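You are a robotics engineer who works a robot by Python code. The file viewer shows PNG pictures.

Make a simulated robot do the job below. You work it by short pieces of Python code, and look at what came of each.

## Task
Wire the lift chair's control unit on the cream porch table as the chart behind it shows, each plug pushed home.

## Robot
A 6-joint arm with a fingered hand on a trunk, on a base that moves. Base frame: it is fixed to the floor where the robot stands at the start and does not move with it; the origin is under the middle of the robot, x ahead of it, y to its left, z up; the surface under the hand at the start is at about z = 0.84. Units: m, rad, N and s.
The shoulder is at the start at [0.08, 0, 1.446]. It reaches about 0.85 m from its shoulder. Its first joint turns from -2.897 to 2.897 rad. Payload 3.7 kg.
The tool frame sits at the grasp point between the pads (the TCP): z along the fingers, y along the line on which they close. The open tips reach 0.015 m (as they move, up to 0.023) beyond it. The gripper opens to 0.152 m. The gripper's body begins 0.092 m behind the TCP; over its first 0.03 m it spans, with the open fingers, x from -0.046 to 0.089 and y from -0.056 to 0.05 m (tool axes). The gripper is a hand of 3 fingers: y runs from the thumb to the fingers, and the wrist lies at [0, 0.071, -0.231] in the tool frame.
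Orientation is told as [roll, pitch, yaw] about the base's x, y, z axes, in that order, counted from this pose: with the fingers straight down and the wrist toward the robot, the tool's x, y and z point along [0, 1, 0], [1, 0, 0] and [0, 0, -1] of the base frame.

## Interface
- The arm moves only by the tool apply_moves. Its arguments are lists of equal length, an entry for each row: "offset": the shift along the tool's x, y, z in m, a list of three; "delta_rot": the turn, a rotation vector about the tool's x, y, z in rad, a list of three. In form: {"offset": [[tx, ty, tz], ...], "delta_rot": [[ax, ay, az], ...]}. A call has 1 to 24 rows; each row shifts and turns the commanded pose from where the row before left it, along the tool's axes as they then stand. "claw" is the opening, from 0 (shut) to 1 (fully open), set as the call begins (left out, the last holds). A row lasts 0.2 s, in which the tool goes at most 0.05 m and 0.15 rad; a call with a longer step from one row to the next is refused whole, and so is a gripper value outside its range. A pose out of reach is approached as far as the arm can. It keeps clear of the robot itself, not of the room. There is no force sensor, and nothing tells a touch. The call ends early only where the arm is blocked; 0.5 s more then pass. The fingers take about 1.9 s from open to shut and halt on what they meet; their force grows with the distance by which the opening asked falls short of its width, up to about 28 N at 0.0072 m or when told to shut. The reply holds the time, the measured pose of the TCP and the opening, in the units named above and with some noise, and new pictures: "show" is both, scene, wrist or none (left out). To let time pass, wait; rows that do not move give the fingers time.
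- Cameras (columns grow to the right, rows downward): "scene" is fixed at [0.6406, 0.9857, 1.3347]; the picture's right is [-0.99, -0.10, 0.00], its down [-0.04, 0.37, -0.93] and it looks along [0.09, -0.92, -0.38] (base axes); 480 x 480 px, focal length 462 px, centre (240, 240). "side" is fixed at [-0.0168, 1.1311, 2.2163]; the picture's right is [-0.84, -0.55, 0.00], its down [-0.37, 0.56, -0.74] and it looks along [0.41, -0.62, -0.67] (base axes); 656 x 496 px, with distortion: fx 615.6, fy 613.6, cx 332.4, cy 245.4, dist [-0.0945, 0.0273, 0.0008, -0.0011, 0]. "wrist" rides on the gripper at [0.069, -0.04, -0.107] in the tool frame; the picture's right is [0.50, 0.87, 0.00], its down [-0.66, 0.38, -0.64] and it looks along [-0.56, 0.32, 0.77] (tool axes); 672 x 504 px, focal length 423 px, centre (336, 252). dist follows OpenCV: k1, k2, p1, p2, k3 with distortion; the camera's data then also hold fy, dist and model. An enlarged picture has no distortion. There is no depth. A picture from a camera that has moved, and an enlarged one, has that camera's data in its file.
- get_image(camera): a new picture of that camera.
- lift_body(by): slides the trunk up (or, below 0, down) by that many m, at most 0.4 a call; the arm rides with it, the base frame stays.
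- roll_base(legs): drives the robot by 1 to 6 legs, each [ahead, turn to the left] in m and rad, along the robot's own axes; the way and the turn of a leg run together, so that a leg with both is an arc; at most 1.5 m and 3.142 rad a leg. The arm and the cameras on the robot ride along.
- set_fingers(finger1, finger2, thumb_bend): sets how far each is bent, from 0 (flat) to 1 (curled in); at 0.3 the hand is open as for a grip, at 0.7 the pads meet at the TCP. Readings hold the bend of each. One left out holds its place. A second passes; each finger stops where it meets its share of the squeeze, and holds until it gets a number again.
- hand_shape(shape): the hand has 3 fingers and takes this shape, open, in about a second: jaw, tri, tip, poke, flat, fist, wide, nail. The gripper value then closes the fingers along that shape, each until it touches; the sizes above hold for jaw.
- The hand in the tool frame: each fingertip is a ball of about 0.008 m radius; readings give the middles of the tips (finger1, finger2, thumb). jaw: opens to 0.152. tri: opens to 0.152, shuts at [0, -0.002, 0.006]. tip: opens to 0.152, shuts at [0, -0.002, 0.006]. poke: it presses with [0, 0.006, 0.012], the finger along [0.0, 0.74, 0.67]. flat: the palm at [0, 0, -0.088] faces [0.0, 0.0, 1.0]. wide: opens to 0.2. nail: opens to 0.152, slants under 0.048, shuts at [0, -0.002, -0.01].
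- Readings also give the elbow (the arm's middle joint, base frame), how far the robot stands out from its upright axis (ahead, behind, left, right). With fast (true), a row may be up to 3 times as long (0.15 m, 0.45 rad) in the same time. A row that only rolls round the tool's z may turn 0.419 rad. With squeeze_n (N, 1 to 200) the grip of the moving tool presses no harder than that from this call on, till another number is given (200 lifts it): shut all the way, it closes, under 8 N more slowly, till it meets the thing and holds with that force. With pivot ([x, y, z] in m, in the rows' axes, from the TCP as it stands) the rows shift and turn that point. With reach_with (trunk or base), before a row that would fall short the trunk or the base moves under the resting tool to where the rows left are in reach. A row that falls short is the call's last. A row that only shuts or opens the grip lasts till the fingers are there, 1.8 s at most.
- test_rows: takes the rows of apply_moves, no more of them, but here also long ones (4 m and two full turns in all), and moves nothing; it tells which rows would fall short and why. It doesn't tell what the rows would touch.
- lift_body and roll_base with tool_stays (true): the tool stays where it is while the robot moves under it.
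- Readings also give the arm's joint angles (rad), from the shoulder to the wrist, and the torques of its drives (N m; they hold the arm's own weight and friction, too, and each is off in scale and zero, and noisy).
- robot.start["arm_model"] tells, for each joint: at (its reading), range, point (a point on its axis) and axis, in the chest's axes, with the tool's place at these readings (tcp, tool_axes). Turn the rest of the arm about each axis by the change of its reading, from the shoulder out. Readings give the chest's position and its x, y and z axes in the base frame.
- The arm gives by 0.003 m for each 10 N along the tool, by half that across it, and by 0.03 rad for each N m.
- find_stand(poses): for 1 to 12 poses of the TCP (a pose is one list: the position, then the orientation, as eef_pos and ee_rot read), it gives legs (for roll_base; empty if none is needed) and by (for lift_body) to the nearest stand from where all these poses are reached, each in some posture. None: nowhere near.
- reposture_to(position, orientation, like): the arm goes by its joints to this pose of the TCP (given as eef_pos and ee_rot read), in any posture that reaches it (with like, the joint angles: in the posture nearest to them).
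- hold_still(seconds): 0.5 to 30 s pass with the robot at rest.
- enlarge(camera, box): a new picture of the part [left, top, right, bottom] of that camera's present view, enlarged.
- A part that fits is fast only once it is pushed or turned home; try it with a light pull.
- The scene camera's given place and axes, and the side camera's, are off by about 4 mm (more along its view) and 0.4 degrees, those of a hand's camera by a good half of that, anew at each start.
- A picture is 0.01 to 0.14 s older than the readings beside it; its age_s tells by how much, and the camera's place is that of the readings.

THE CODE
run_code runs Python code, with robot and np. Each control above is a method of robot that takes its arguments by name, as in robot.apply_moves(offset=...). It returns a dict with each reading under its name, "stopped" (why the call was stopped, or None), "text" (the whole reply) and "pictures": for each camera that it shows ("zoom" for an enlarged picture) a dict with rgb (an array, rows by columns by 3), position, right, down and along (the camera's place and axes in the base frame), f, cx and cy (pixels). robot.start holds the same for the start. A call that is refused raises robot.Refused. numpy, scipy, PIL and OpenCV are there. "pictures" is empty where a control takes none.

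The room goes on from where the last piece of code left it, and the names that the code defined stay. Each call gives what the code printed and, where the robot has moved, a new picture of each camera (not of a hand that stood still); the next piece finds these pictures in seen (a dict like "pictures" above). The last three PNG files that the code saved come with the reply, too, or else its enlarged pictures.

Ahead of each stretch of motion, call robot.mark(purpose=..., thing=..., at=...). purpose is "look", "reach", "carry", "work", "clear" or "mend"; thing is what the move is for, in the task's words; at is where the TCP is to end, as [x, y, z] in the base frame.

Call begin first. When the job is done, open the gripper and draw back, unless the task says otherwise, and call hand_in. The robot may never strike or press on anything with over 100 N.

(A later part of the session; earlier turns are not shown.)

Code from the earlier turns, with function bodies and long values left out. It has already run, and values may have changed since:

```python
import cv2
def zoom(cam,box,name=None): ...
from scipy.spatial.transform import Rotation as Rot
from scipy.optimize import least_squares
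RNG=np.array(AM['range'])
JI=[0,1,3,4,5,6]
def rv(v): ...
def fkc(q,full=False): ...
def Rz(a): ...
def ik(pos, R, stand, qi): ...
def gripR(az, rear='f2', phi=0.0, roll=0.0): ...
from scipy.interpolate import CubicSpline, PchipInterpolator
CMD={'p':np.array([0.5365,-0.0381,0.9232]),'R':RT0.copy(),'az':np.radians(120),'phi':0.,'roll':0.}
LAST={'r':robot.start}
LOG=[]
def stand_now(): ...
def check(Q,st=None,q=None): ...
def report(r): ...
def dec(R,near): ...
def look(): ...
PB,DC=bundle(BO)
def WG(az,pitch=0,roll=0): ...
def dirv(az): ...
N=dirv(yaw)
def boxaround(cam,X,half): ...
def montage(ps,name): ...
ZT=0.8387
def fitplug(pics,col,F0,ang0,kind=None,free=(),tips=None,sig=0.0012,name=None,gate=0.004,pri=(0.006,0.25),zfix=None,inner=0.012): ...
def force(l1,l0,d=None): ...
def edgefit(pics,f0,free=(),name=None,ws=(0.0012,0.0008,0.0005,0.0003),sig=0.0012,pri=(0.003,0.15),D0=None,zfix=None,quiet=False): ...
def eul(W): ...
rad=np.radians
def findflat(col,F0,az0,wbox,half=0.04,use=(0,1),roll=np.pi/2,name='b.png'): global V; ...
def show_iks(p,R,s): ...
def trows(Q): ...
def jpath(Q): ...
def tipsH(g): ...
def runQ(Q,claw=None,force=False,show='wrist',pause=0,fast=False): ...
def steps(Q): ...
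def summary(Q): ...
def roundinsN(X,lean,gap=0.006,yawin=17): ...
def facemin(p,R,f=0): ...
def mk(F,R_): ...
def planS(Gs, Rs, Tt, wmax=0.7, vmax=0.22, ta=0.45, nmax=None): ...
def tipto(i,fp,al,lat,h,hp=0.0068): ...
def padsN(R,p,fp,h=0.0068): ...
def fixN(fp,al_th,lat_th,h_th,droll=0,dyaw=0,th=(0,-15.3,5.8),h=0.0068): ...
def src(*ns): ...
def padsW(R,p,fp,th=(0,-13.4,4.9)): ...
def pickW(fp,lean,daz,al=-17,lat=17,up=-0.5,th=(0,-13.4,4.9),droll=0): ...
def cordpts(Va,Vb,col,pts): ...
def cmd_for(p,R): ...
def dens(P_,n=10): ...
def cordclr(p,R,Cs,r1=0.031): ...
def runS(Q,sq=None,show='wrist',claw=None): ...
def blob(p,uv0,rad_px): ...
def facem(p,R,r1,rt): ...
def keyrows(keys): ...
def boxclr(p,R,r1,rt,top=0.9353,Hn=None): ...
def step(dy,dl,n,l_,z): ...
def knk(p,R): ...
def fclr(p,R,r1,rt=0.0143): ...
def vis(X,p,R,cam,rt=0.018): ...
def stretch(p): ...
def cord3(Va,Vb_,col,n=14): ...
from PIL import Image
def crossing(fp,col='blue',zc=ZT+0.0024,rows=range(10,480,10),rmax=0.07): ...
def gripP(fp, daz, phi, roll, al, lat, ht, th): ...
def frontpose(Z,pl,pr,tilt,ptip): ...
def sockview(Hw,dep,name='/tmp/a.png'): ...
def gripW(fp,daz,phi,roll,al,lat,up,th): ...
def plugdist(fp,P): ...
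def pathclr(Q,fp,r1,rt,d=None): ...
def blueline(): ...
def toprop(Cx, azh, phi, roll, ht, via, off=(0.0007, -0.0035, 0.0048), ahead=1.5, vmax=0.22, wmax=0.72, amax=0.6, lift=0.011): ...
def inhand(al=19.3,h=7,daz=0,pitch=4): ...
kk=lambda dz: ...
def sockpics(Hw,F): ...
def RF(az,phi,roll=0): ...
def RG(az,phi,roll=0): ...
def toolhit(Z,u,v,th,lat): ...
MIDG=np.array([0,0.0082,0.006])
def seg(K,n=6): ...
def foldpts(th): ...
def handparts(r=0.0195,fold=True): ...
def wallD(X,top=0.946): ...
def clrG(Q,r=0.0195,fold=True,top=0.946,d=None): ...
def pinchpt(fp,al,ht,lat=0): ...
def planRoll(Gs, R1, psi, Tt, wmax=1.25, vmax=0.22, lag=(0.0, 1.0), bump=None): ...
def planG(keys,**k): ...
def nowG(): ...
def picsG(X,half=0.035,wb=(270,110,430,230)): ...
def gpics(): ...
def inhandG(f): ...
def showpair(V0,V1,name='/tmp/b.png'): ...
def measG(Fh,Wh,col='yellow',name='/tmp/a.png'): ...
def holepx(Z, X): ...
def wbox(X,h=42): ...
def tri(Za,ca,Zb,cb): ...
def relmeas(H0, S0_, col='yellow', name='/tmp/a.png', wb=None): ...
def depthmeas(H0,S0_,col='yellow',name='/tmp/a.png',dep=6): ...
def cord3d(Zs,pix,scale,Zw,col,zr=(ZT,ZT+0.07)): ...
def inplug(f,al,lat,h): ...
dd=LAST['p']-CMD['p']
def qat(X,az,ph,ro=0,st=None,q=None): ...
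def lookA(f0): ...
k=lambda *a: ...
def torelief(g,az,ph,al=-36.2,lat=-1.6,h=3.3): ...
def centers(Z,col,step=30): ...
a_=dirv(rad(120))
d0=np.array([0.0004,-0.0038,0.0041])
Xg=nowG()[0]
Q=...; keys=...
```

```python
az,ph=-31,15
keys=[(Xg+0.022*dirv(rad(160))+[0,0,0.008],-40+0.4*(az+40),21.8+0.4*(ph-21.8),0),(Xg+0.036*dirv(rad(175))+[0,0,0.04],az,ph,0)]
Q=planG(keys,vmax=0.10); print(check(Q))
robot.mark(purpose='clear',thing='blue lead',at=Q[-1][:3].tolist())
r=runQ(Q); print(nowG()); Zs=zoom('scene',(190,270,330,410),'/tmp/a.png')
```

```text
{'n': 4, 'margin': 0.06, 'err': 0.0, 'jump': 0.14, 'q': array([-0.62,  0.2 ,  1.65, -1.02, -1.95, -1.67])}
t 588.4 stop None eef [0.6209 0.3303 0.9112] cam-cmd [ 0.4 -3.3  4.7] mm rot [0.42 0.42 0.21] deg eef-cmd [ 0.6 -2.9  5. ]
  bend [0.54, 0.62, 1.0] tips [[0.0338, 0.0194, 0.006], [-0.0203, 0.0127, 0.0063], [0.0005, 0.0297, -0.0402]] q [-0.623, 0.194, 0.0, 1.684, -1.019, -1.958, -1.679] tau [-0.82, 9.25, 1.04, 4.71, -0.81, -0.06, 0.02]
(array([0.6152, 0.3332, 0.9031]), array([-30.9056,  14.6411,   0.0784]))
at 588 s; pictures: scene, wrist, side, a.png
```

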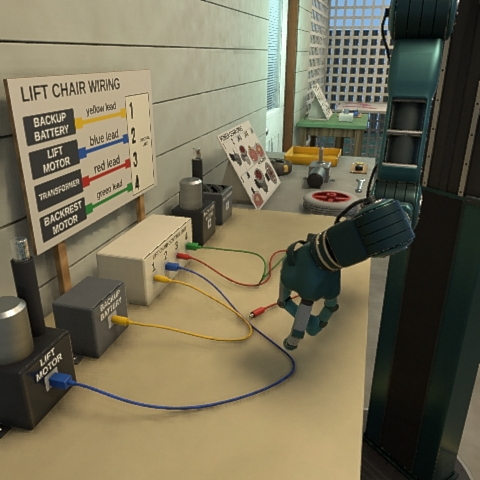

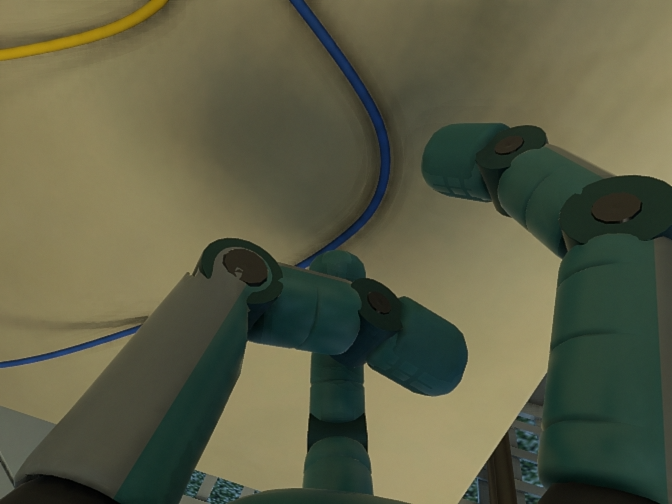

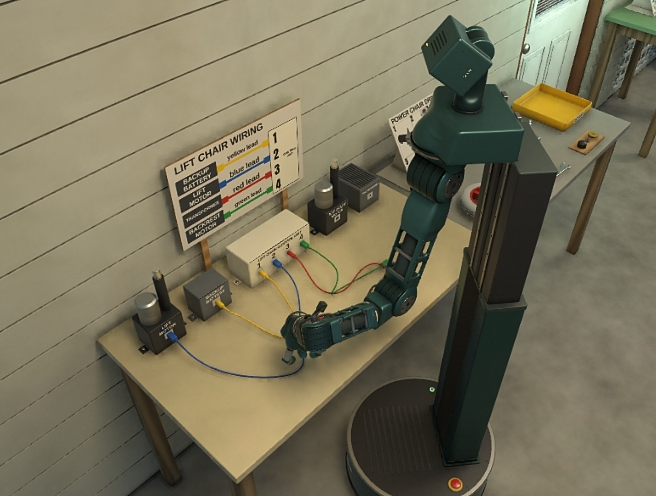

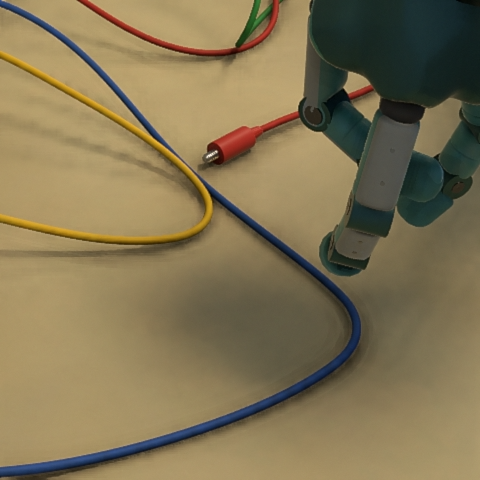

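```python
F0=np.array([0.62,-0.17,ZT+0.0071])
Vg=[zoom('scene',boxaround('scene',F0+[0,0.012,0],0.06)),zoom('side',boxaround('side',F0+[0,0.012,0],0.07))]; montage(Vg,'/tmp/a.png')
fG=fitplug(Vg[:1],'green',F0,[rad(-106),0,0],zfix=ZT+0.0071,pri=(0.012,np.array([0.2,0.01,0.01])),gate=0.005,inner=0.006,name='/tmp/b.png')
Xp=pinchpt(fG,-17,55)
for ph in (25,30,36): print(ph,qat(Xp,-106,ph,q=np.array([0.65,-0.13,0,1.59,-1.37,-1.75,-1.43])),qat(pinchpt(fG,-17,12),-106,ph,q=np.array([0.65,-0.13,0,1.59,-1.37,-1.75,-1.43])))
for mid in ((0.68,0.12,0.93,-45,22),(0.69,0.10,0.935,-52,24),(0.67,0.10,0.935,-50,24)):
    keys=[(np.array(mid[:3]),mid[3],mid[4],0),(np.array([0.655,-0.07,0.925]),-85,29,0),(Xp,-104,32,0)]
    Q=planG(keys); J=jpath(Q); print(mid,check(Q),J.min(0).round(2),J.max(0).round(2))
```

```text
fit F [ 0.6191 -0.1596  0.8458] az,pitch,roll [-102.6   -0.1   -0.2] offs [[0.0, -0.0]] {} n [79] ok True
25 ([0.82, -0.11, 1.91, -1.17, -1.78, -1.73], np.float64(0.0)) ([0.82, -0.12, 1.75, -1.14, -1.72, -1.57], np.float64(0.0))
30 ([0.76, -0.11, 1.85, -1.25, -1.81, -1.67], np.float64(0.0)) ([0.76, -0.1, 1.69, -1.22, -1.75, -1.51], np.float64(0.0))
36 ([0.7, -0.1, 1.77, -1.34, -1.84, -1.61], np.float64(0.0)) ([0.7, -0.08, 1.59, -1.3, -1.8, -1.45], np.float64(0.0))
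(0.68, 0.12, 0.93, -45, 22) {'n': 16, 'margin': 0.065, 'err': 0.0, 'jump': 0.11, 'q': array([ 0.74, -0.13,  1.84, -1.28, -1.79, -1.64])} [-0.6  -0.21  1.68 -1.28 -1.94 -1.89] [ 0.74  0.18  2.12 -1.03 -1.76 -1.64]
(0.69, 0.1, 0.935, -52, 24) {'n': 16, 'margin': 0.062, 'err': 0.0, 'jump': 0.11, 'q': array([ 0.74, -0.13,  1.84, -1.28, -1.79, -1.64])} [-0.6  -0.18  1.68 -1.28 -1.95 -1.88] [ 0.74  0.19  2.08 -1.03 -1.79 -1.64]
(0.67, 0.1, 0.935, -50, 24) {'n': 16, 'margin': 0.06, 'err': 0.0, 'jump': 0.12, 'q': array([ 0.74, -0.13,  1.84, -1.28, -1.79, -1.64])} [-0.61 -0.22  1.68 -1.28 -1.95 -1.87] [ 0.74  0.18  2.13 -1.03 -1.79 -1.64]
at 588 s; pictures: a.png, b.png
```

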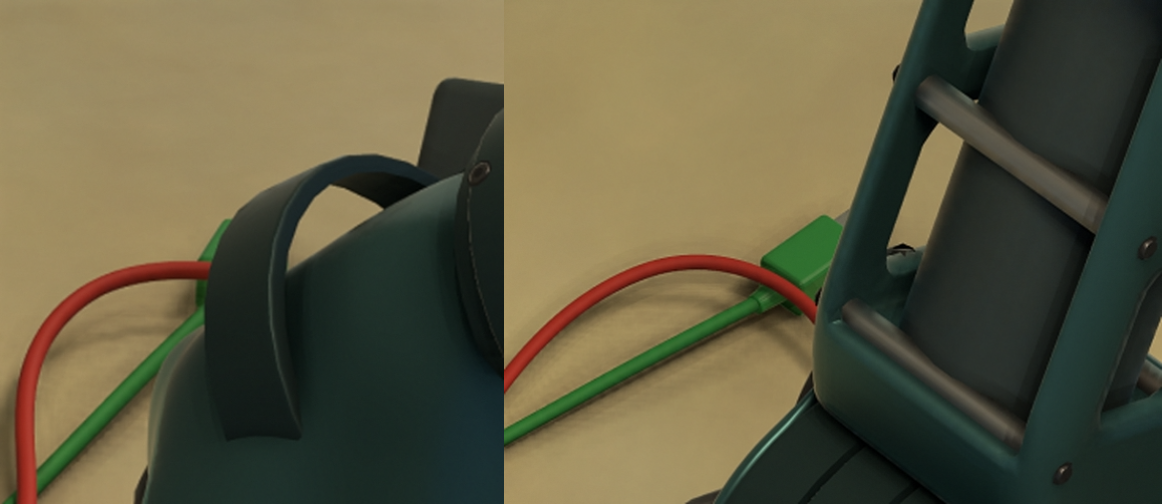

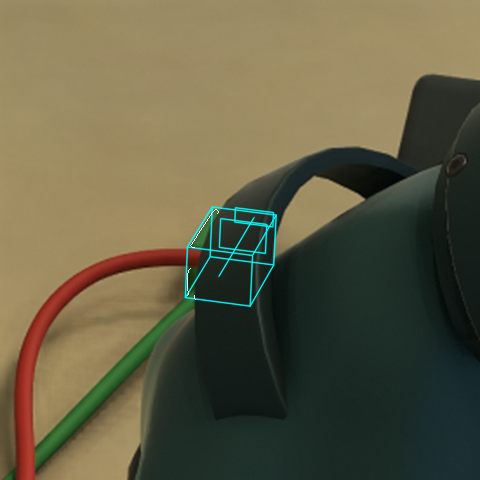

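```python
fG=dict(F=np.array([0.62,-0.168,ZT+0.0071]),ang=np.array([rad(-106),0,0]))
Xp=pinchpt(fG,-17,48)
keys=[(np.array([0.665,0.12,0.93]),-48,23,0),(np.array([0.648,-0.075,0.92]),-88,29,0),(Xp,-105,32,0)]
Q=planG(keys); J=jpath(Q); print(check(Q),steps(Q),J.min(0).round(2)); clrG(Q,r=0.03); t_=trows(Q)['text']; print(t_)
assert 'every row' in t_
robot.mark(purpose='reach',thing='green plug (free end)',at=Q[-1][:3].tolist())
r=runQ(Q); print(nowG())
```

```text
{'n': 16, 'margin': 0.061, 'err': 0.0, 'jump': 0.13, 'q': array([ 0.77, -0.11,  1.79, -1.28, -1.76, -1.62])} (np.float64(0.0415), np.float64(0.123)) [-0.61 -0.22  1.68 -1.28 -1.95 -1.85]
f wall min 167 (row 13) end 169 | table min 34 end 34
th wall min 209 (row 10) end 214 | table min 74 end 74
body wall min 176 (row 15) end 176 | table min 104 end 104
cam wall min 285 (row 5) end 290 | table min 157 end 157
wr wall min 176 (row 15) end 176 | table min 112 end 112
every row is in reach
fingertips at the last pose, as now bent (base frame): [[0.593, -0.135, 0.878], [0.644, -0.154, 0.882], [0.635, -0.111, 0.911]]
t 592.1 stop None eef [ 0.6232 -0.1552  0.8934] cam-cmd [-1.5 -3.   1.2] mm rot [0.45 0.18 0.03] deg eef-cmd [-0.1 -3.2  2. ]
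  bend [0.54, 0.62, 0.99] tips [[0.0338, 0.0194, 0.006], [-0.0203, 0.0127, 0.0063], [0.0005, 0.0297, -0.0402]] q [0.782, -0.12, 0.0, 1.808, -1.272, -1.756, -1.63] tau [-1.21, 2.87, 1.15, 4.47, -1.07, -0.03, 0.05]
(array([ 0.6228, -0.1513,  0.8832]), array([-105.3238,   31.9053,    0.2606]))
at 592 s; pictures: scene, wrist, side
```

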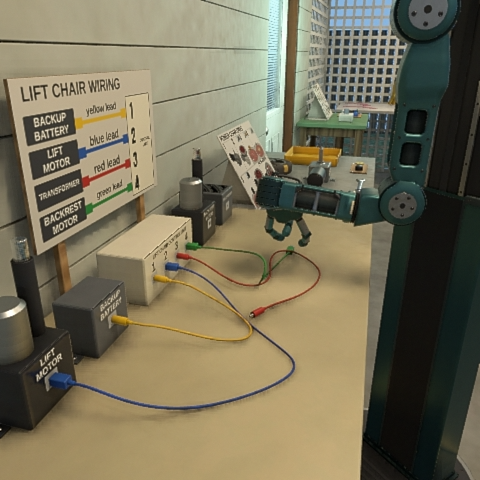

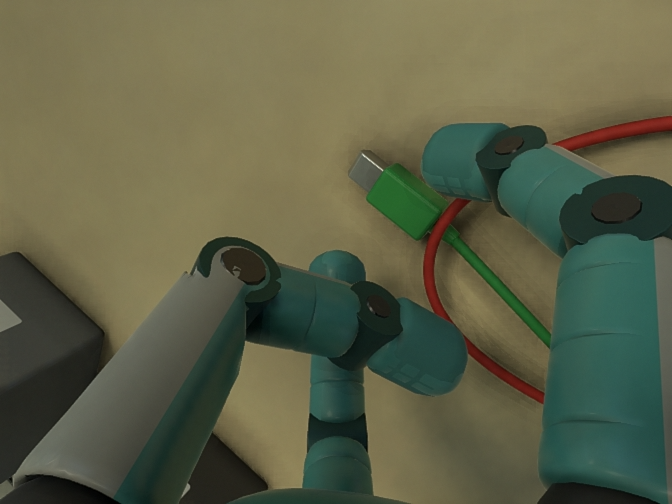

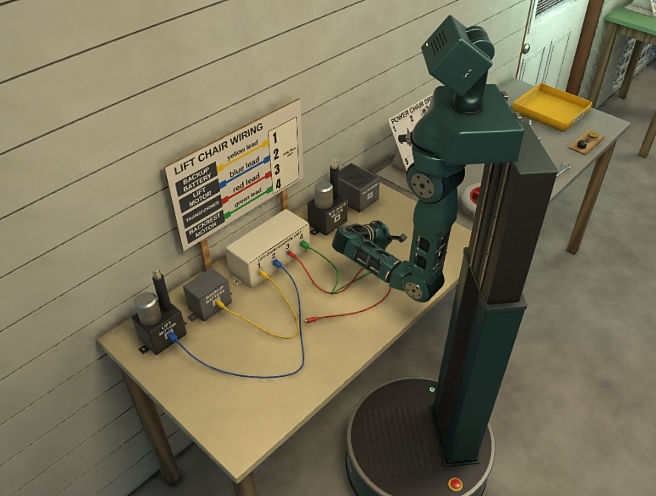

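```python
fG=findflat('green',[0.62,-0.168],rad(-106),(330,130,490,250),half=0.035,use=(0,1),roll=0,name='/tmp/a.png'); print(fG['F'],np.degrees(fG['ang']))
Zs=zoom('scene',(255,235,325,305),'/tmp/b.png'); Zw=robot.get_image(camera='wrist')['pictures']['wrist']
pix=sorted([tuple(int(x) for x in c.round(0)) for c in centers(Zs,'red',28)],key=lambda c:c[0]); pix=[p for p in pix if p[1]<260]
c3=cord3d(Zs,pix,1,Zw,'red',zr=(ZT-0.003,ZT+0.04))
for c in c3:
    for x in c: print((fG['W'].T@(x-fG['F'])*1000).round(1))
Zw_=zoom('wrist',(330,110,570,290),'/tmp/c.png')
```

```text
fit F [ 0.6192 -0.1604  0.8458] az,pitch,roll [-102.9   -0.1    0.1] offs [[0.0, -0.0], [-0.0, -0.1]] {} n [147, 168] ok True
edge F [ 0.6195 -0.1608  0.8449] az,pitch,roll [-102.6   -0.4   -0.2] offs [[-0.0, 0.0], [-0.5, 0.6]] {} n [327, 211]
[ 0.6195 -0.1608  0.8449] [-102.6263   -0.4464   -0.2113]
(104, 214) []
(106, 186) [[671.0, -67.0, 7.0]]
(106, 242) []
(114, 156) [[669.0, -88.0, 10.0]]
(130, 132) [[663.0, -91.0, 18.0]]
(154, 116) [[655.0, -116.0, 15.0], [654.0, -81.0, 30.0], [654.0, -76.0, 32.0]]
(182, 108) [[645.0, -125.0, 15.0]]
(214, 106) [[633.0, -129.0, 14.0]]
(242, 110) [[622.0, -130.0, 13.0]]
(272, 118) [[611.0, -126.0, 11.0]]
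(298, 130) []
(324, 142) []
(348, 156) []
(372, 172) [[574.0, -97.0, 4.0]]
(394, 190) [[566.0, -86.0, 3.0]]
(416, 210) []
(432, 232) []
[-102.7   29.5    0.4]
[-81.8  32.1   3.2]
[-77.7  27.4  11.8]
[-51.7  24.7   8.1]
[-85.3  16.7  22.7]
[-90.5  15.5  25. ]
[-40.5  16.7   8. ]
[-33.7   5.9   7.6]
[-30.8  -4.4   6.2]
[-31.7 -16.2   4.9]
[-52.7 -58.6  -2.5]
[-61.7 -68.5  -4.4]
at 592 s; pictures: a.png, b.png, c.png
```

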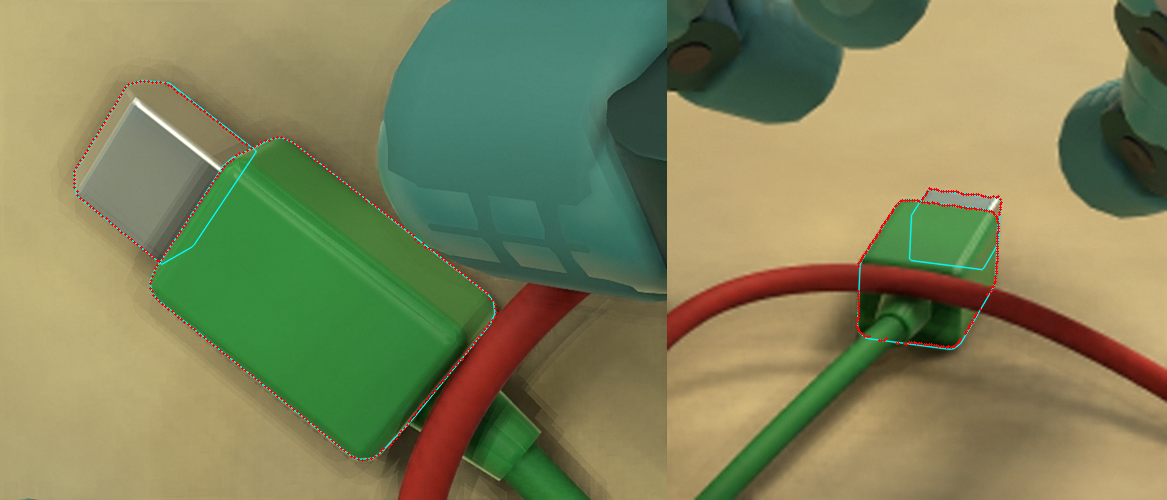

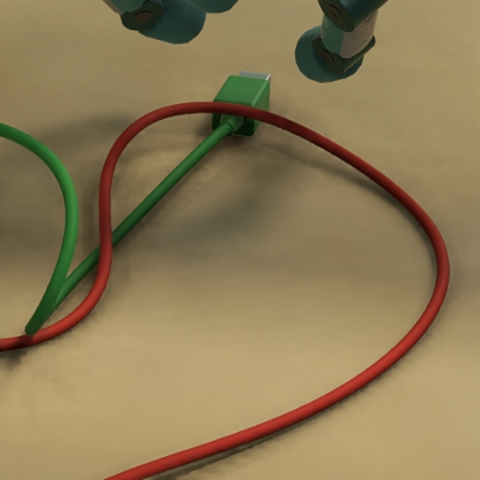

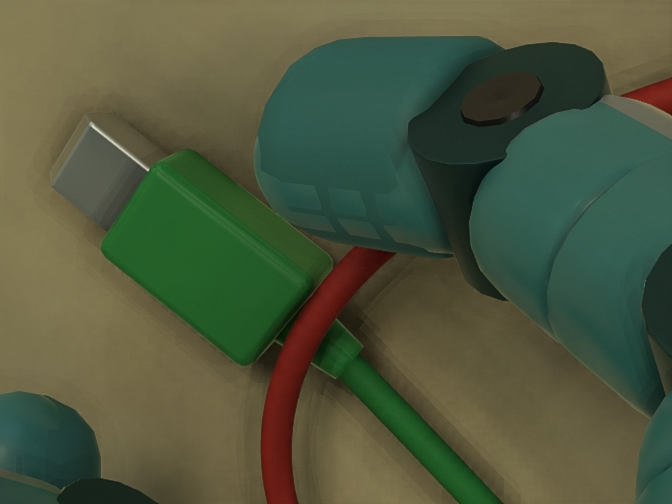

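```python
qs=np.array([l['joint angles'] for l in LOG]); ts=[l['t'] for l in LOG]
for i in range(1,len(qs)):
    if qs[i,5]*qs[i-1,5]<0: print(round(ts[i-1],1),qs[i-1][JI].round(2),'->',round(ts[i],1),qs[i][JI].round(2))
print('j6 max',qs[:,5].max(), 'min abs',np.abs(qs[:,5]).min())
Hb=PB['bm']+np.array([-0.0008,0.0024,0.0018]); st=stand_now()
for ph in (26,30,34,38):
    R=RG(-9.94,ph); Xb=Hb-0.036*N; print(ph,show_iks(Xb-R@MIDG-dd,R,st))
for X,az in (((0.615,-0.19,0.865),-100),((0.66,-0.215,0.885),-80),((0.71,-0.22,0.895),-55),((0.76,-0.21,0.895),-30)):
    R=RG(az,32); print(X,az,show_iks(np.array(X)-R@MIDG-dd,R,st))
print(RNG)
```

```text
j6 max -0.188 min abs 0.188
26 [([1.42, 0.1, 1.65, -2.39, 0.82, -0.82], 0.14), ([1.42, 0.1, 1.65, 0.75, -0.82, 2.32], 0.68)]
30 [([1.44, 0.07, 1.64, -2.28, 0.76, -0.93], 0.2), ([1.44, 0.07, 1.64, 0.87, -0.76, 2.21], 0.79)]
34 [([1.46, 0.04, 1.63, -2.13, 0.72, -1.07], 0.24), ([1.46, 0.04, 1.63, 1.01, -0.72, 2.08], 0.93)]
38 [([1.48, 0.01, 1.61, -1.97, 0.68, -1.22], 0.28), ([1.48, 0.01, 1.61, 1.17, -0.68, 1.92], 0.96)]
(0.615, -0.19, 0.865) -100 [([0.92, -0.16, 1.77, -1.25, -1.51, -1.63], 0.49)]
(0.66, -0.215, 0.885) -80 [([1.04, -0.19, 1.87, -1.15, -1.1, -1.87], 0.7)]
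(0.71, -0.22, 0.895) -55 [([1.22, -0.2, 1.92, -0.72, -0.62, -2.38], 0.62), ([1.22, -0.2, 1.92, 2.42, 0.62, 0.76], 0.34)]
(0.76, -0.21, 0.895) -30 [([1.38, -0.12, 1.85, 0.36, -0.5, 2.76], 0.24), ([1.38, -0.12, 1.85, -2.78, 0.5, -0.38], 0.09)]
[[-2.8623  2.8623]
 [-1.1519  2.1642]
 [ 0.      0.    ]
 [ 0.0349  2.5656]
 [-2.8623  2.8623]
 [-2.0071  0.9599]
 [-3.002   3.002 ]]
at 592 s; pictures: none, as the robot has not moved
```

```python
def toolq(q,st):
    p,R=fkc(q)[:2]; Rb=Rz(st[2]); return Rb@p+np.array([st[0],st[1],st[3]]),Rb@R
def planW(p0,R0,q0,Gs,q1,Tt,Wh,wmax=0.7,vmax=0.2,lag=(0.0,1.0),az0=None,n=None,ta=0.45,miss=0.):
    # j5, j6 evenly from q0 to q1; j1, j2, j4, j7 solved so that the point Tt follows Gs and the plug does not roll
    st=stand_now(); q0,_=ik(p0,R0,st,q0); u=np.linspace(0,1,80); w=np.clip((u-lag[0])/(lag[1]-lag[0]),0,1); w=0.5*w+0.5*(3*w**2-2*w**3)
    f=PchipInterpolator([0]+[k[0] for k in Gs],np.array([p0+R0@Tt]+[k[1] for k in Gs]),axis=0); ro0=eul(R0@Wh)[2]; ro1=eul(toolq(q1,st)[1]@Wh)[2]
    q=q0.copy(); QQ=[]
    for x,y in zip(u,w):
        q[4:6]=(q0+y*(q1-q0))[4:6]
        def res(v):
            qq=q.copy(); qq[[0,1,3,6]]=v; p,R=toolq(qq,st); return np.r_[p+R@Tt-f(x),0.2*(eul(R@Wh)[2]-ro0-y*(ro1-ro0))]
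        q[[0,1,3,6]]=least_squares(res,q[[0,1,3,6]],xtol=1e-9).x; QQ.append(q.copy())
    QQ=np.array(QQ); PR=[toolq(q,st) for q in QQ]; P_=np.array([a[0] for a in PR]); R_=Rot.from_matrix([a[1] for a in PR])
    tt=np.r_[0,np.cumsum(np.maximum(np.linalg.norm(np.diff(P_,axis=0),axis=1)/vmax,(R_[1:]*R_[:-1].inv()).magnitude()/wmax)+1e-9)]
    T0=tt[-1]; T=T0+ta; n=n or int(np.ceil(T/0.2)); t=np.linspace(0,T,2001); v=np.minimum(1,np.minimum(t,T-t)/ta); c=np.r_[0,np.cumsum((v[1:]+v[:-1])/2)]; c*=T0/c[-1]
    uu=np.interp(np.interp(np.arange(1,n+1)/n*T,t,c),tt,u); fq=PchipInterpolator(u,QQ,axis=0); Q=[]; az=CMD['az'] if az0 is None else az0
    for x in uu:
        qx=fq(x); p,R=toolq(qx,st)
        if miss: R2=rv(R@Wh[:,1]*miss*np.sin(np.pi*x)**2)@R; p=p+R@Tt-R2@Tt; R=R2
        e=dec(R,az); az=e[0]; Q.append(np.r_[p,e])
    return np.array(Q),fq(uu)
st=stand_now(); print('chest',[round(l['chest position'][2],4) for l in LOG[-40::4]])
qn=np.array(LAST['r']['joint angles']); pm,Rm=toolq(qn,st); print('model-cmd',(pm-CMD['p'])*1000,np.degrees(Rot.from_matrix(Rm@CMD['R'].T).as_rotvec()))
Xg=pinchpt(fG,-18.5,11); Rg=RG(-102.6,35); pg=Xg-Rg@MIDG-dd; Wh=Rg.T@WG(rad(-102.6)); Tt=MIDG
R1=RG(-9.94,31); X1=Hb-0.042*N; q1,_=ik(X1-R1@MIDG-dd,R1,st,np.array([1.46,0.04,0,1.63,-2.13,0.72,-1.07]))
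a_=dirv(rad(-102.6)); Gs=[(0.2,Xg-dd+0.035*a_+[0.004,0,0.014]),(0.55,np.array([0.69,-0.225,0.905])),(0.82,X1-dd-0.035*N+[0,0,0.012]),(1,X1-dd)]
eg=dec(Rg,CMD['az'])
for miss in (0,0.03,-0.03,0.08,-0.08):
    Qw,Jw=planW(pg,Rg,qn,Gs,q1,Tt,Wh,lag=(0.08,0.95),miss=miss,az0=eg[0])
    Qa=np.vstack([np.r_[pg,eg],Qw]); print(miss,len(Qa),trows(Qa)['text'][:330])
    if miss==0:
        for k_,j_ in zip(Qw,Jw): R=gripR(k_[3],'f2',k_[4],k_[5]); print((k_[:3]+R@Tt+dd).round(3),np.degrees(eul(R@Wh)).round(0),j_[JI].round(2))
        clrG(Qw,r=0.016,d=dd)
```

```text
chest [1.3965, 1.3965, 1.3989, 1.398, 1.3981, 1.398, 1.398, 1.3993, 1.3977, 1.3977]
model-cmd [-3.4845 -1.5649  0.9834] [ 0.3311  0.1561 -0.0206]
0 17 every row is in reach
fingertips at the last pose, as now bent (base frame): [[0.79, -0.238, 0.882], [0.805, -0.186, 0.886], [0.763, -0.199, 0.916]]
[ 0.622 -0.15   0.852] [-104.   -0.    0.] [ 0.73 -0.11  1.63 -1.29 -1.75 -1.48]
[ 0.62  -0.164  0.857] [-102.    1.   -0.] [ 0.77 -0.13  1.66 -1.32 -1.68 -1.51]
[ 0.62  -0.175  0.862] [-95.   3.  -0.] [ 0.78 -0.19  1.71 -1.37 -1.54 -1.52]
[ 0.622 -0.185  0.869] [-88.   6.  -0.] [ 0.81 -0.25  1.75 -1.43 -1.39 -1.52]
[ 0.63  -0.197  0.878] [-80.   9.  -0.] [ 0.87 -0.3   1.78 -1.5  -1.21 -1.51]
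[ 0.643 -0.21   0.889] [-73.  12.  -0.] [ 0.95 -0.33  1.8  -1.58 -1.   -1.48]
[ 0.661 -0.221  0.899] [-66.  14.  -0.] [ 1.06 -0.35  1.82 -1.66 -0.76 -1.43]
[ 0.68  -0.228  0.906] [-58.  16.  -0.] [ 1.19 -0.35  1.83 -1.76 -0.51 -1.36]
[ 0.697 -0.228  0.907] [-50.  15.  -0.] [ 1.3  -0.34  1.83 -1.85 -0.26 -1.28]
[ 0.716 -0.222  0.906] [-42.  13.  -0.] [ 1.37 -0.31  1.84 -1.93 -0.05 -1.21]
[ 0.735 -0.213  0.905] [-35.  11.  -0.] [ 1.41 -0.28  1.84 -2.    0.14 -1.14]
[ 0.754 -0.204  0.904] [-28.   8.  -0.] [ 1.44 -0.22  1.83 -2.07  0.33 -1.08]
[ 0.771 -0.2    0.901] [-21.   4.  -0.] [ 1.46 -0.15  1.8  -2.14  0.5  -1.02]
[ 0.787 -0.201  0.898] [-14.  -0.  -0.] [ 1.47 -0.05  1.75 -2.2   0.67 -0.98]
[ 0.798 -0.203  0.893] [-11.  -3.   0.] [ 1.47  0.02  1.7  -2.24  0.76 -0.96]
[ 0.805 -0.206  0.89 ] [-10.  -4.  -0.] [ 1.46  0.04  1.66 -2.24  0.76 -0.97]
f wall min 31 (row 15) end 31 | table min 3 end 41
th wall min 21 (row 15) end 21 | table min 38 end 77
body wall min 67 (row 15) end 67 | table min 66 end 109
cam wall min 76 (row 15) end 76 | table min 122 end 161
wr wall min 68 (row 15) end 68 | table min 74 end 117
0.03 17 would fall short: row 11, 12, 13, 14, 15, 16 (row 11: the arm can't take that pose from this posture; short by 0.005 m and 0.035 rad; another posture of the arm reaches the last pose; with reach_with the robot looks for a place from which the rows are in reach)
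fingertips at the last pose, as now bent (base frame): [[0.79, -0.23
-0.03 17 would fall short: row 12, 13, 14 (row 12: joint 4 at its end (1 is at the shoulder); short by 0.017 m and 0.122 rad; another posture of the arm reaches the last pose; with reach_with the robot looks for a place from which the rows are in reach)
fingertips at the last pose, as now bent (base frame): [[0.79, -0.238, 0.882], [0.805
0.08 17 would fall short: row 11, 12, 13, 14, 15, 16 (row 11: the arm can't take that pose from this posture; short by 0.005 m and 0.035 rad; another posture of the arm reaches the last pose; with reach_with the robot looks for a place from which the rows are in reach)
fingertips at the last pose, as now bent (base frame): [[0.79, -0.23
-0.08 17 would fall short: row 12, 13, 14, 15, 16 (row 12: joint 4 at its end (1 is at the shoulder); short by 0.019 m and 0.14 rad; another posture of the arm reaches the last pose; with reach_with the robot looks for a place from which the rows are in reach)
fingertips at the last pose, as now bent (base frame): [[0.79, -0.238, 0.882],
at 592 s; pictures: scene, wrist, side
```

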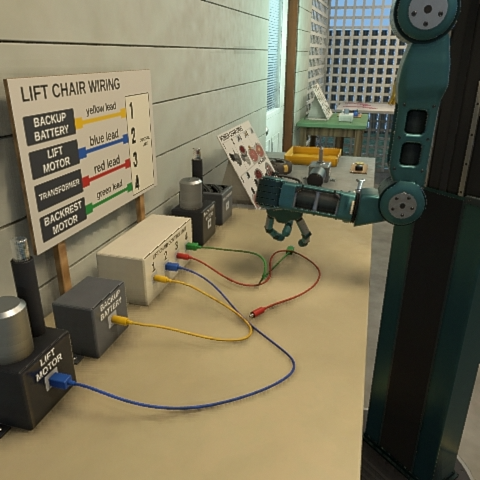

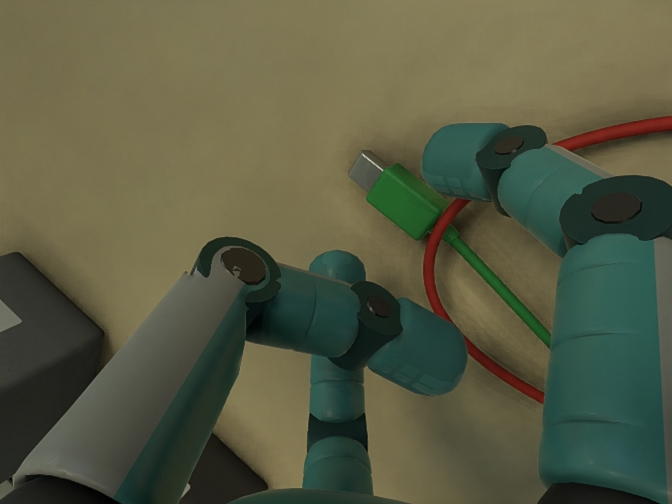

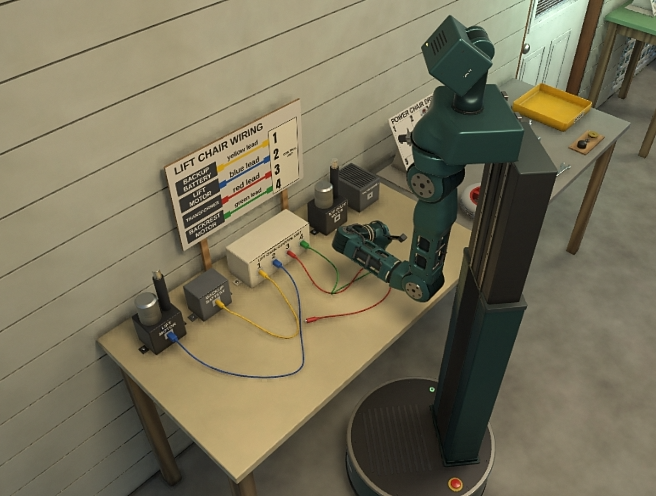

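```python
Tg=inplug(fG,-17,-1.2,7.6)
robot.mark(purpose='reach',thing='green plug (free end)',at=(Tg-RG(-102.6,35)@MIDG).tolist())
r=robot.set_fingers(finger1=0.625); report(r); look()
keys=[(inplug(fG,-12.5,-1.2,19),-102.8,34.5,0),(Tg,-102.6,35,0)]
Q=planG(keys,vmax=0.07,amax=0.3); print(check(Q))
r=runQ(Q); REF=LOG[-2]; force(LOG[-1],REF); print(nowG()); tipsH(fG)
V0=gpics(); showpair(V0,V0); Image.fromarray(np.hstack([cv2.resize(stretch(Z),(wd,504),interpolation=cv2.INTER_CUBIC) for Z,wd in zip([zoom('wrist',(270,120,470,270))]+V0[1:],(672,504,667))])).save('/tmp/b.png')
```

```text
t 593.0 stop None eef [ 0.6231 -0.1549  0.8933] eef-cmd [-0.2 -2.9  1.9]
  bend [0.62, 0.62, 1.0] tips [[0.0214, 0.012, 0.0057], [-0.0203, 0.0127, 0.0063], [0.0001, 0.0289, -0.0399]] q [0.78, -0.12, 0.0, 1.808, -1.274, -1.756, -1.63] tau [-0.4, 3.77, 1.03, 5.47, -0.99, -0.05, 0.09]
cam-cmd [-1.6 -2.6  1.2] rot [0.43 0.25 0.1 ]
{'n': 4, 'margin': 0.254, 'err': 0.0, 'jump': 0.05, 'q': array([ 0.71, -0.12,  1.65, -1.3 , -1.74, -1.47])}
t 594.2 stop None eef [ 0.6219 -0.1468  0.8628] cam-cmd [-1.5 -3.2  1.7] mm rot [ 0.45  0.42 -0.  ] deg eef-cmd [-1.  -2.2  1.7]
  bend [0.62, 0.62, 0.99] tips [[0.0214, 0.012, 0.0057], [-0.0203, 0.0127, 0.0063], [0.0003, 0.0306, -0.0404]] q [0.717, -0.133, 0.0, 1.667, -1.302, -1.733, -1.489] tau [-0.83, 2.85, 1.33, 4.43, -1.04, -0.17, 0.11]
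dtau [-0.43 -0.92 -1.04 -0.05 -0.12  0.02] per N along n [-0.166  0.533  0.193 -0.027  0.23   0.094] F(n,l,z) [-0.5 -1.8 -1.3] n only -0.5
(array([ 0.6221, -0.1446,  0.8532]), array([-102.5787,   35.0122,   -0.2034]))
f1 [-19.8 -22.4   6.2] over table 12.6
f2 [-19.9  19.3   5.3] over table 11.6
at 594 s; pictures: scene, wrist, side, b.png
```

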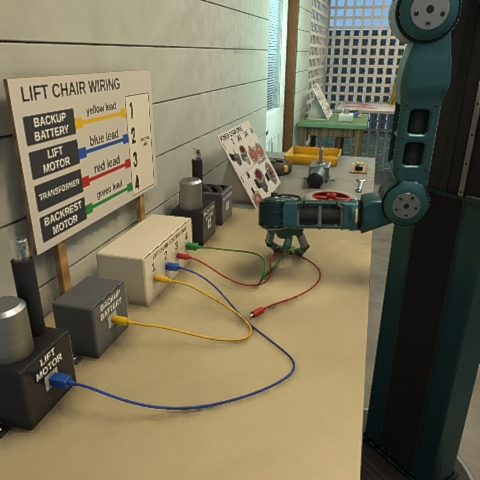

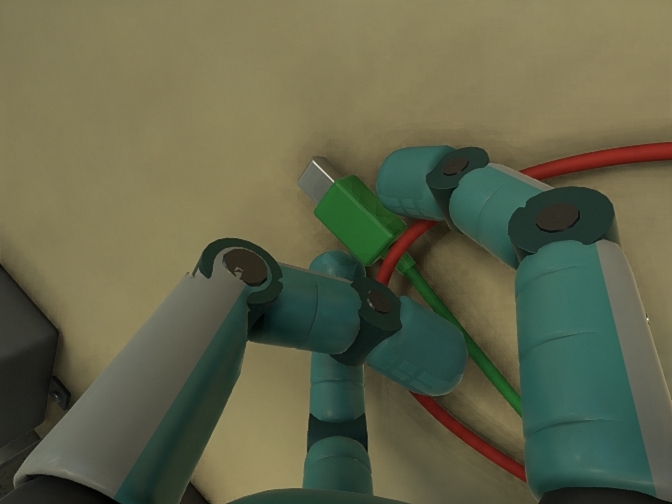

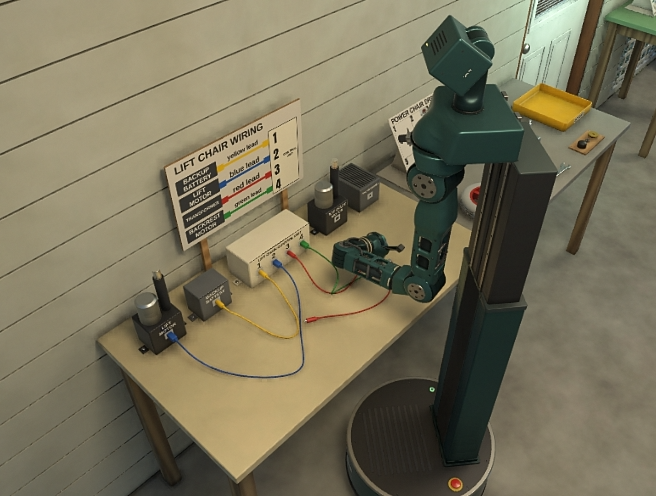

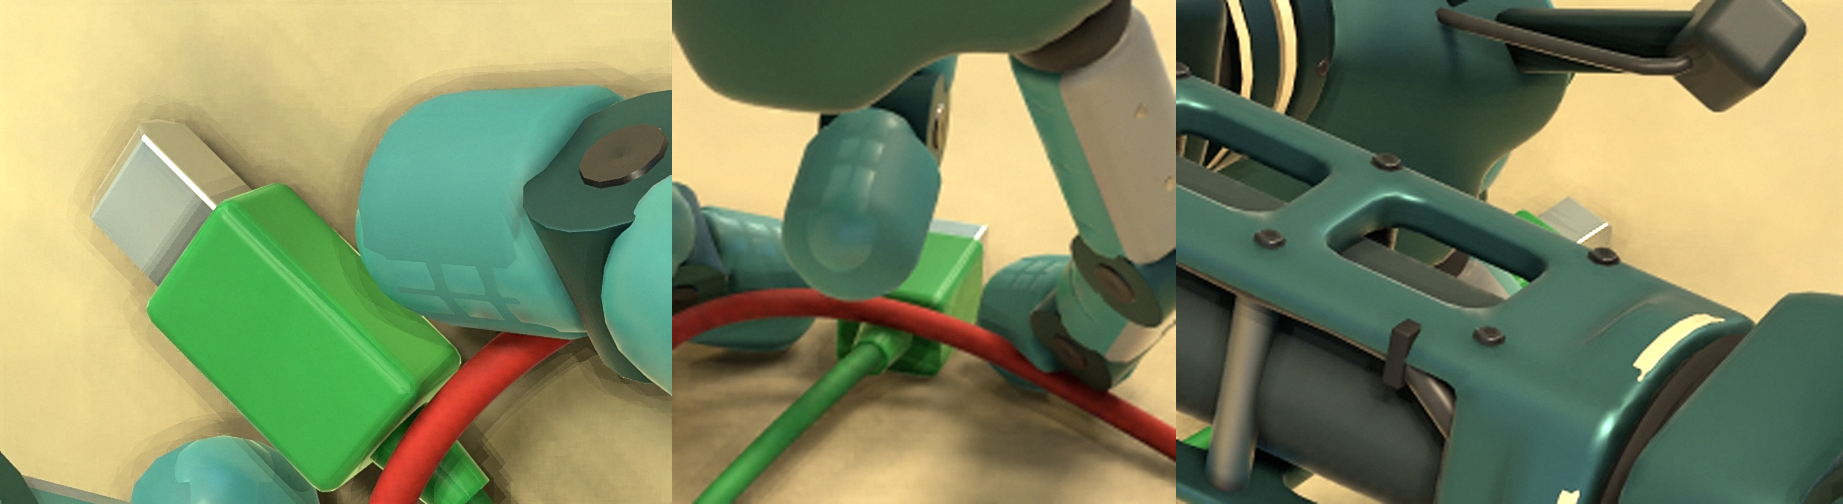

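```python
V=[zoom('wrist',(284,146,428,276)),V0[1]]
f_=fitplug(V,'green',fG['F'],fG['ang'],pri=(0.004,np.array([0.15,0.15,0.1]))); g=edgefit(V,f_,name='/tmp/a.png'); inhandG(g); tipsH(g)
```

```text
fit F [ 0.6196 -0.1602  0.8468] az,pitch,roll [-104.9   -0.3    0.3] offs [[0.0, -0.0], [-1.0, -1.1]] {} n [134, 239] ok True
edge F [ 0.6201 -0.1608  0.8458] az,pitch,roll [-104.2   -0.6    0.9] offs [[-0.0, -0.0], [-1.6, -0.3]] {} n [298, 157]
in hand: F [-1.6 -0.8 21.3] axis [ 0.027 -0.813  0.582] lean 35.6 yaw -1.9 | tips mid [-19.6  -2.6   4.8] MIDG [-16.2  -1.9   7.2] gap 41.7
f1 [-18.9 -23.4   5.7] over table 12.6
f2 [-20.3  18.3   4. ] over table 11.6
at 594 s; pictures: a.png
```

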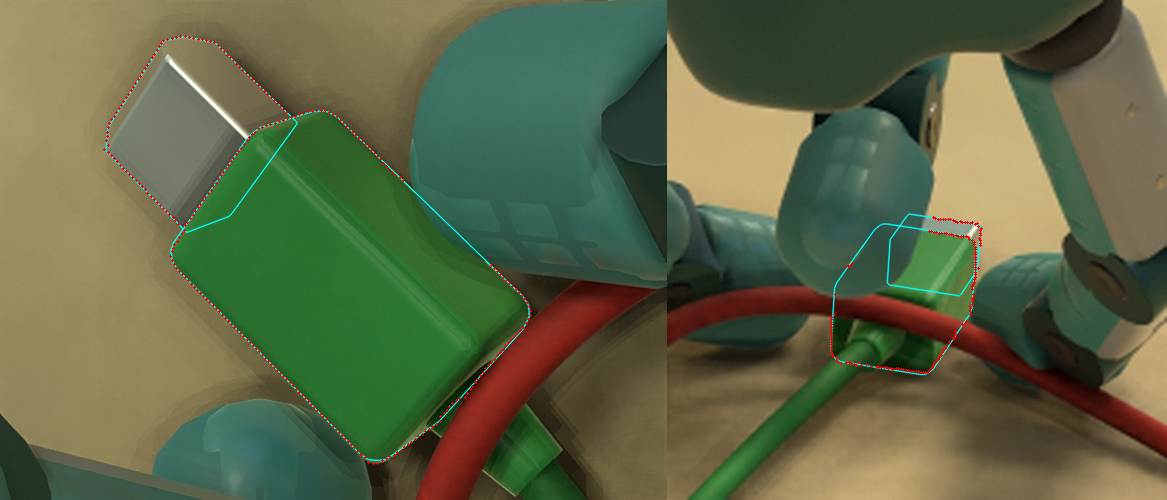

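```python
Xg=nowG()[0]; Q=planG([(Xg+g['W']@np.array([0.0003,0.0006,0])+[0,0,-0.0028],-103,35,0)],vmax=0.02,amax=0.2)
REF=LOG[-1]; r=runQ(Q); force(LOG[-1],REF); tipsH(g)
V=[zoom('wrist',(284,146,428,276)),gpics()[1]]
g=edgefit(V,g,name='/tmp/a.png'); inhandG(g); tipsH(g)
```

```text
t 594.9 stop None eef [ 0.6217 -0.1493  0.8607] cam-cmd [-3.4 -3.8  2.3] mm rot [0.37 0.53 0.32] deg eef-cmd [-1.7 -4.2  2.4]
  bend [0.62, 0.62, 0.99] tips [[0.0199, 0.0125, 0.0063], [-0.0203, 0.0127, 0.0063], [0.0003, 0.0306, -0.0404]] q [0.719, -0.127, 0.0, 1.656, -1.302, -1.731, -1.485] tau [-1.09, 3.9, 0.92, 3.63, -0.44, 0.12, 0.33]
dtau [-0.26  1.05 -0.8   0.6   0.29  0.22] per N along n [-0.166  0.534  0.194 -0.028  0.23   0.094] F(n,l,z) [ 1.4  0.3 -3. ] n only 1.2
f1 [-17.6 -23.1   2.6] over table 9.5
f2 [-18.9  17.1   1.8] over table 9.4
edge F [ 0.6205 -0.1626  0.8436] az,pitch,roll [-105.    -1.     0.7] offs [[-0.0, -0.0], [-1.6, 1.2]] {} n [218, 145]
in hand: F [-3.6 -1.1 21.6] axis [ 0.041 -0.807  0.589] lean 36.1 yaw -2.9 | tips mid [-20.   -4.1   4.3] MIDG [-16.6  -4.1   7.1] gap 40.2
f1 [-19.1 -24.2   4.7] over table 9.5
f2 [-20.9  16.    3.9] over table 9.4
at 595 s; pictures: scene, wrist, side, a.png
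```

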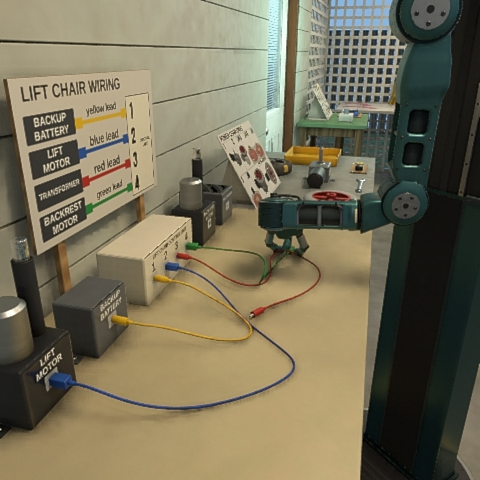

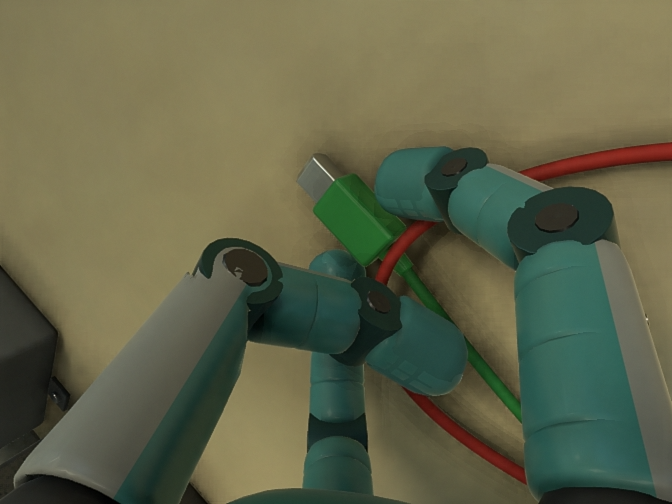

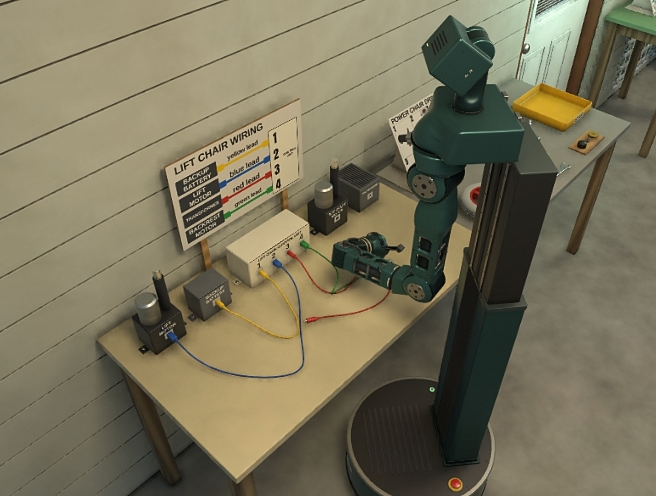

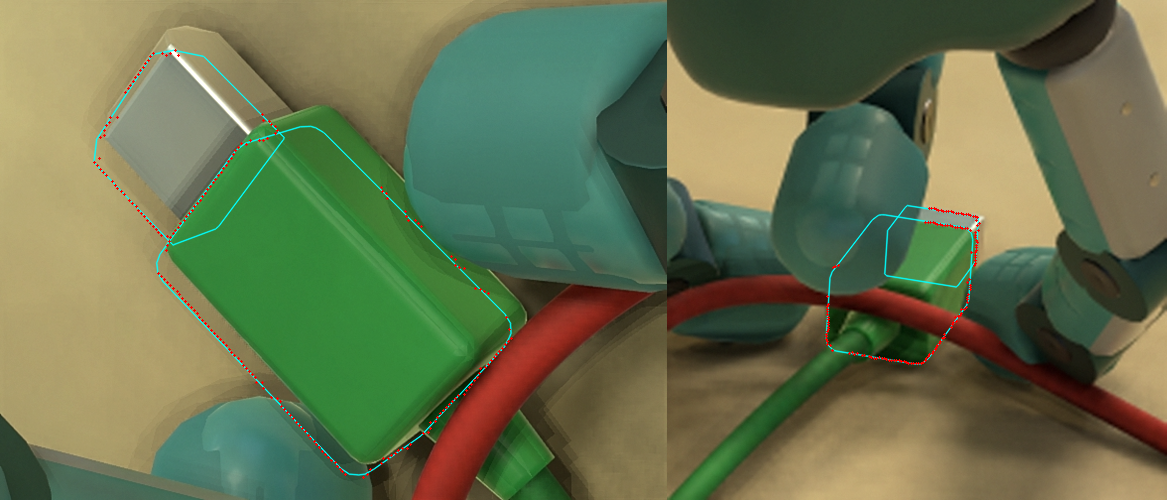

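```python
f_=fitplug(V,'green',fG['F'],fG['ang'],pri=(0.004,np.array([0.15,0.15,0.1]))); g=edgefit(V,f_,name='/tmp/a.png'); inhandG(g); tipsH(g)
```

```text
fit F [ 0.6174 -0.1613  0.8452] az,pitch,roll [-107.    -0.3    0.9] offs [[-0.0, 0.0], [1.0, 0.1]] {} n [134, 217] ok True
edge F [ 0.6176 -0.1617  0.8445] az,pitch,roll [-106.7   -0.4    0.6] offs [[-0.0, -0.0], [0.6, 0.6]] {} n [292, 153]
in hand: F [-0.6 -1.5 20.7] axis [ 0.07  -0.812  0.58 ] lean 35.4 yaw -4.9 | tips mid [-19.7  -1.7   3.5] MIDG [-16.3  -1.7   6.3] gap 40.2
f1 [-18.3 -21.8   3.8] over table 9.5
f2 [-21.2  18.3   3.2] over table 9.4
at 595 s; pictures: a.png
```

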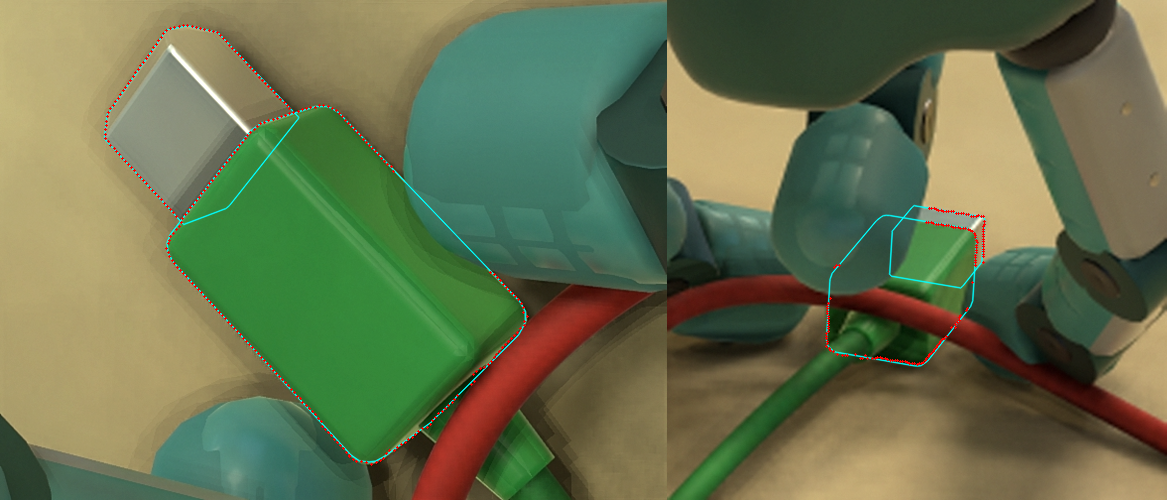

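```python
robot.mark(purpose='work',thing='green plug (grip it)',at=LAST['p'].tolist())
r=robot.set_fingers(finger1=0.755,finger2=0.755); report(r); look(); force(LOG[-1],REF)
V=[zoom('wrist',(284,146,428,276)),gpics()[1]]
f_=fitplug(V,'green',g['F'],g['ang'],pri=(0.004,np.array([0.15,0.15,0.1]))); g=edgefit(V,f_,name='/tmp/a.png'); inhandG(g); tipsH(g)
```

```text
t 595.8 stop None eef [ 0.6225 -0.1491  0.8599] eef-cmd [-0.9 -4.   1.6]
  bend [0.65, 0.65, 1.0] tips [[0.0152, 0.008, 0.0056], [-0.0144, 0.0086, 0.0058], [0.0001, 0.0291, -0.04]] q [0.719, -0.127, 0.0, 1.653, -1.3, -1.73, -1.482] tau [-0.25, 3.06, 1.22, 4.73, -1.04, -0.1, 0.13]
cam-cmd [-0.1 -3.4  2. ] rot [0.46 0.57 0.36]
dtau [0.58 0.21 0.3  0.   0.07 0.02] per N along n [-0.166  0.535  0.195 -0.028  0.23   0.094] F(n,l,z) [ 0.3 -0.5 -0.3] n only 0.3
fit F [ 0.6193 -0.1624  0.8471] az,pitch,roll [-109.6    0.1    0.8] offs [[0.0, -0.0], [-1.2, -1.3]] {} n [156, 187] ok True
edge F [ 0.6197 -0.1629  0.8462] az,pitch,roll [-109.4    0.2    0.2] offs [[0.0, -0.0], [-1.9, -0.6]] {} n [233, 128]
in hand: F [ 0.3 -4.1 20.1] axis [ 0.118 -0.815  0.568] lean 34.6 yaw -8.3 | tips mid [-18.3  -2.3   4.8] MIDG [-18.1  -1.9   4.6] gap 29.6
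f1 [-16.3 -17.    5.1] over table 12.5
f2 [-20.2  12.4   4.4] over table 11.9
at 596 s; pictures: scene, wrist, side, a.png
```

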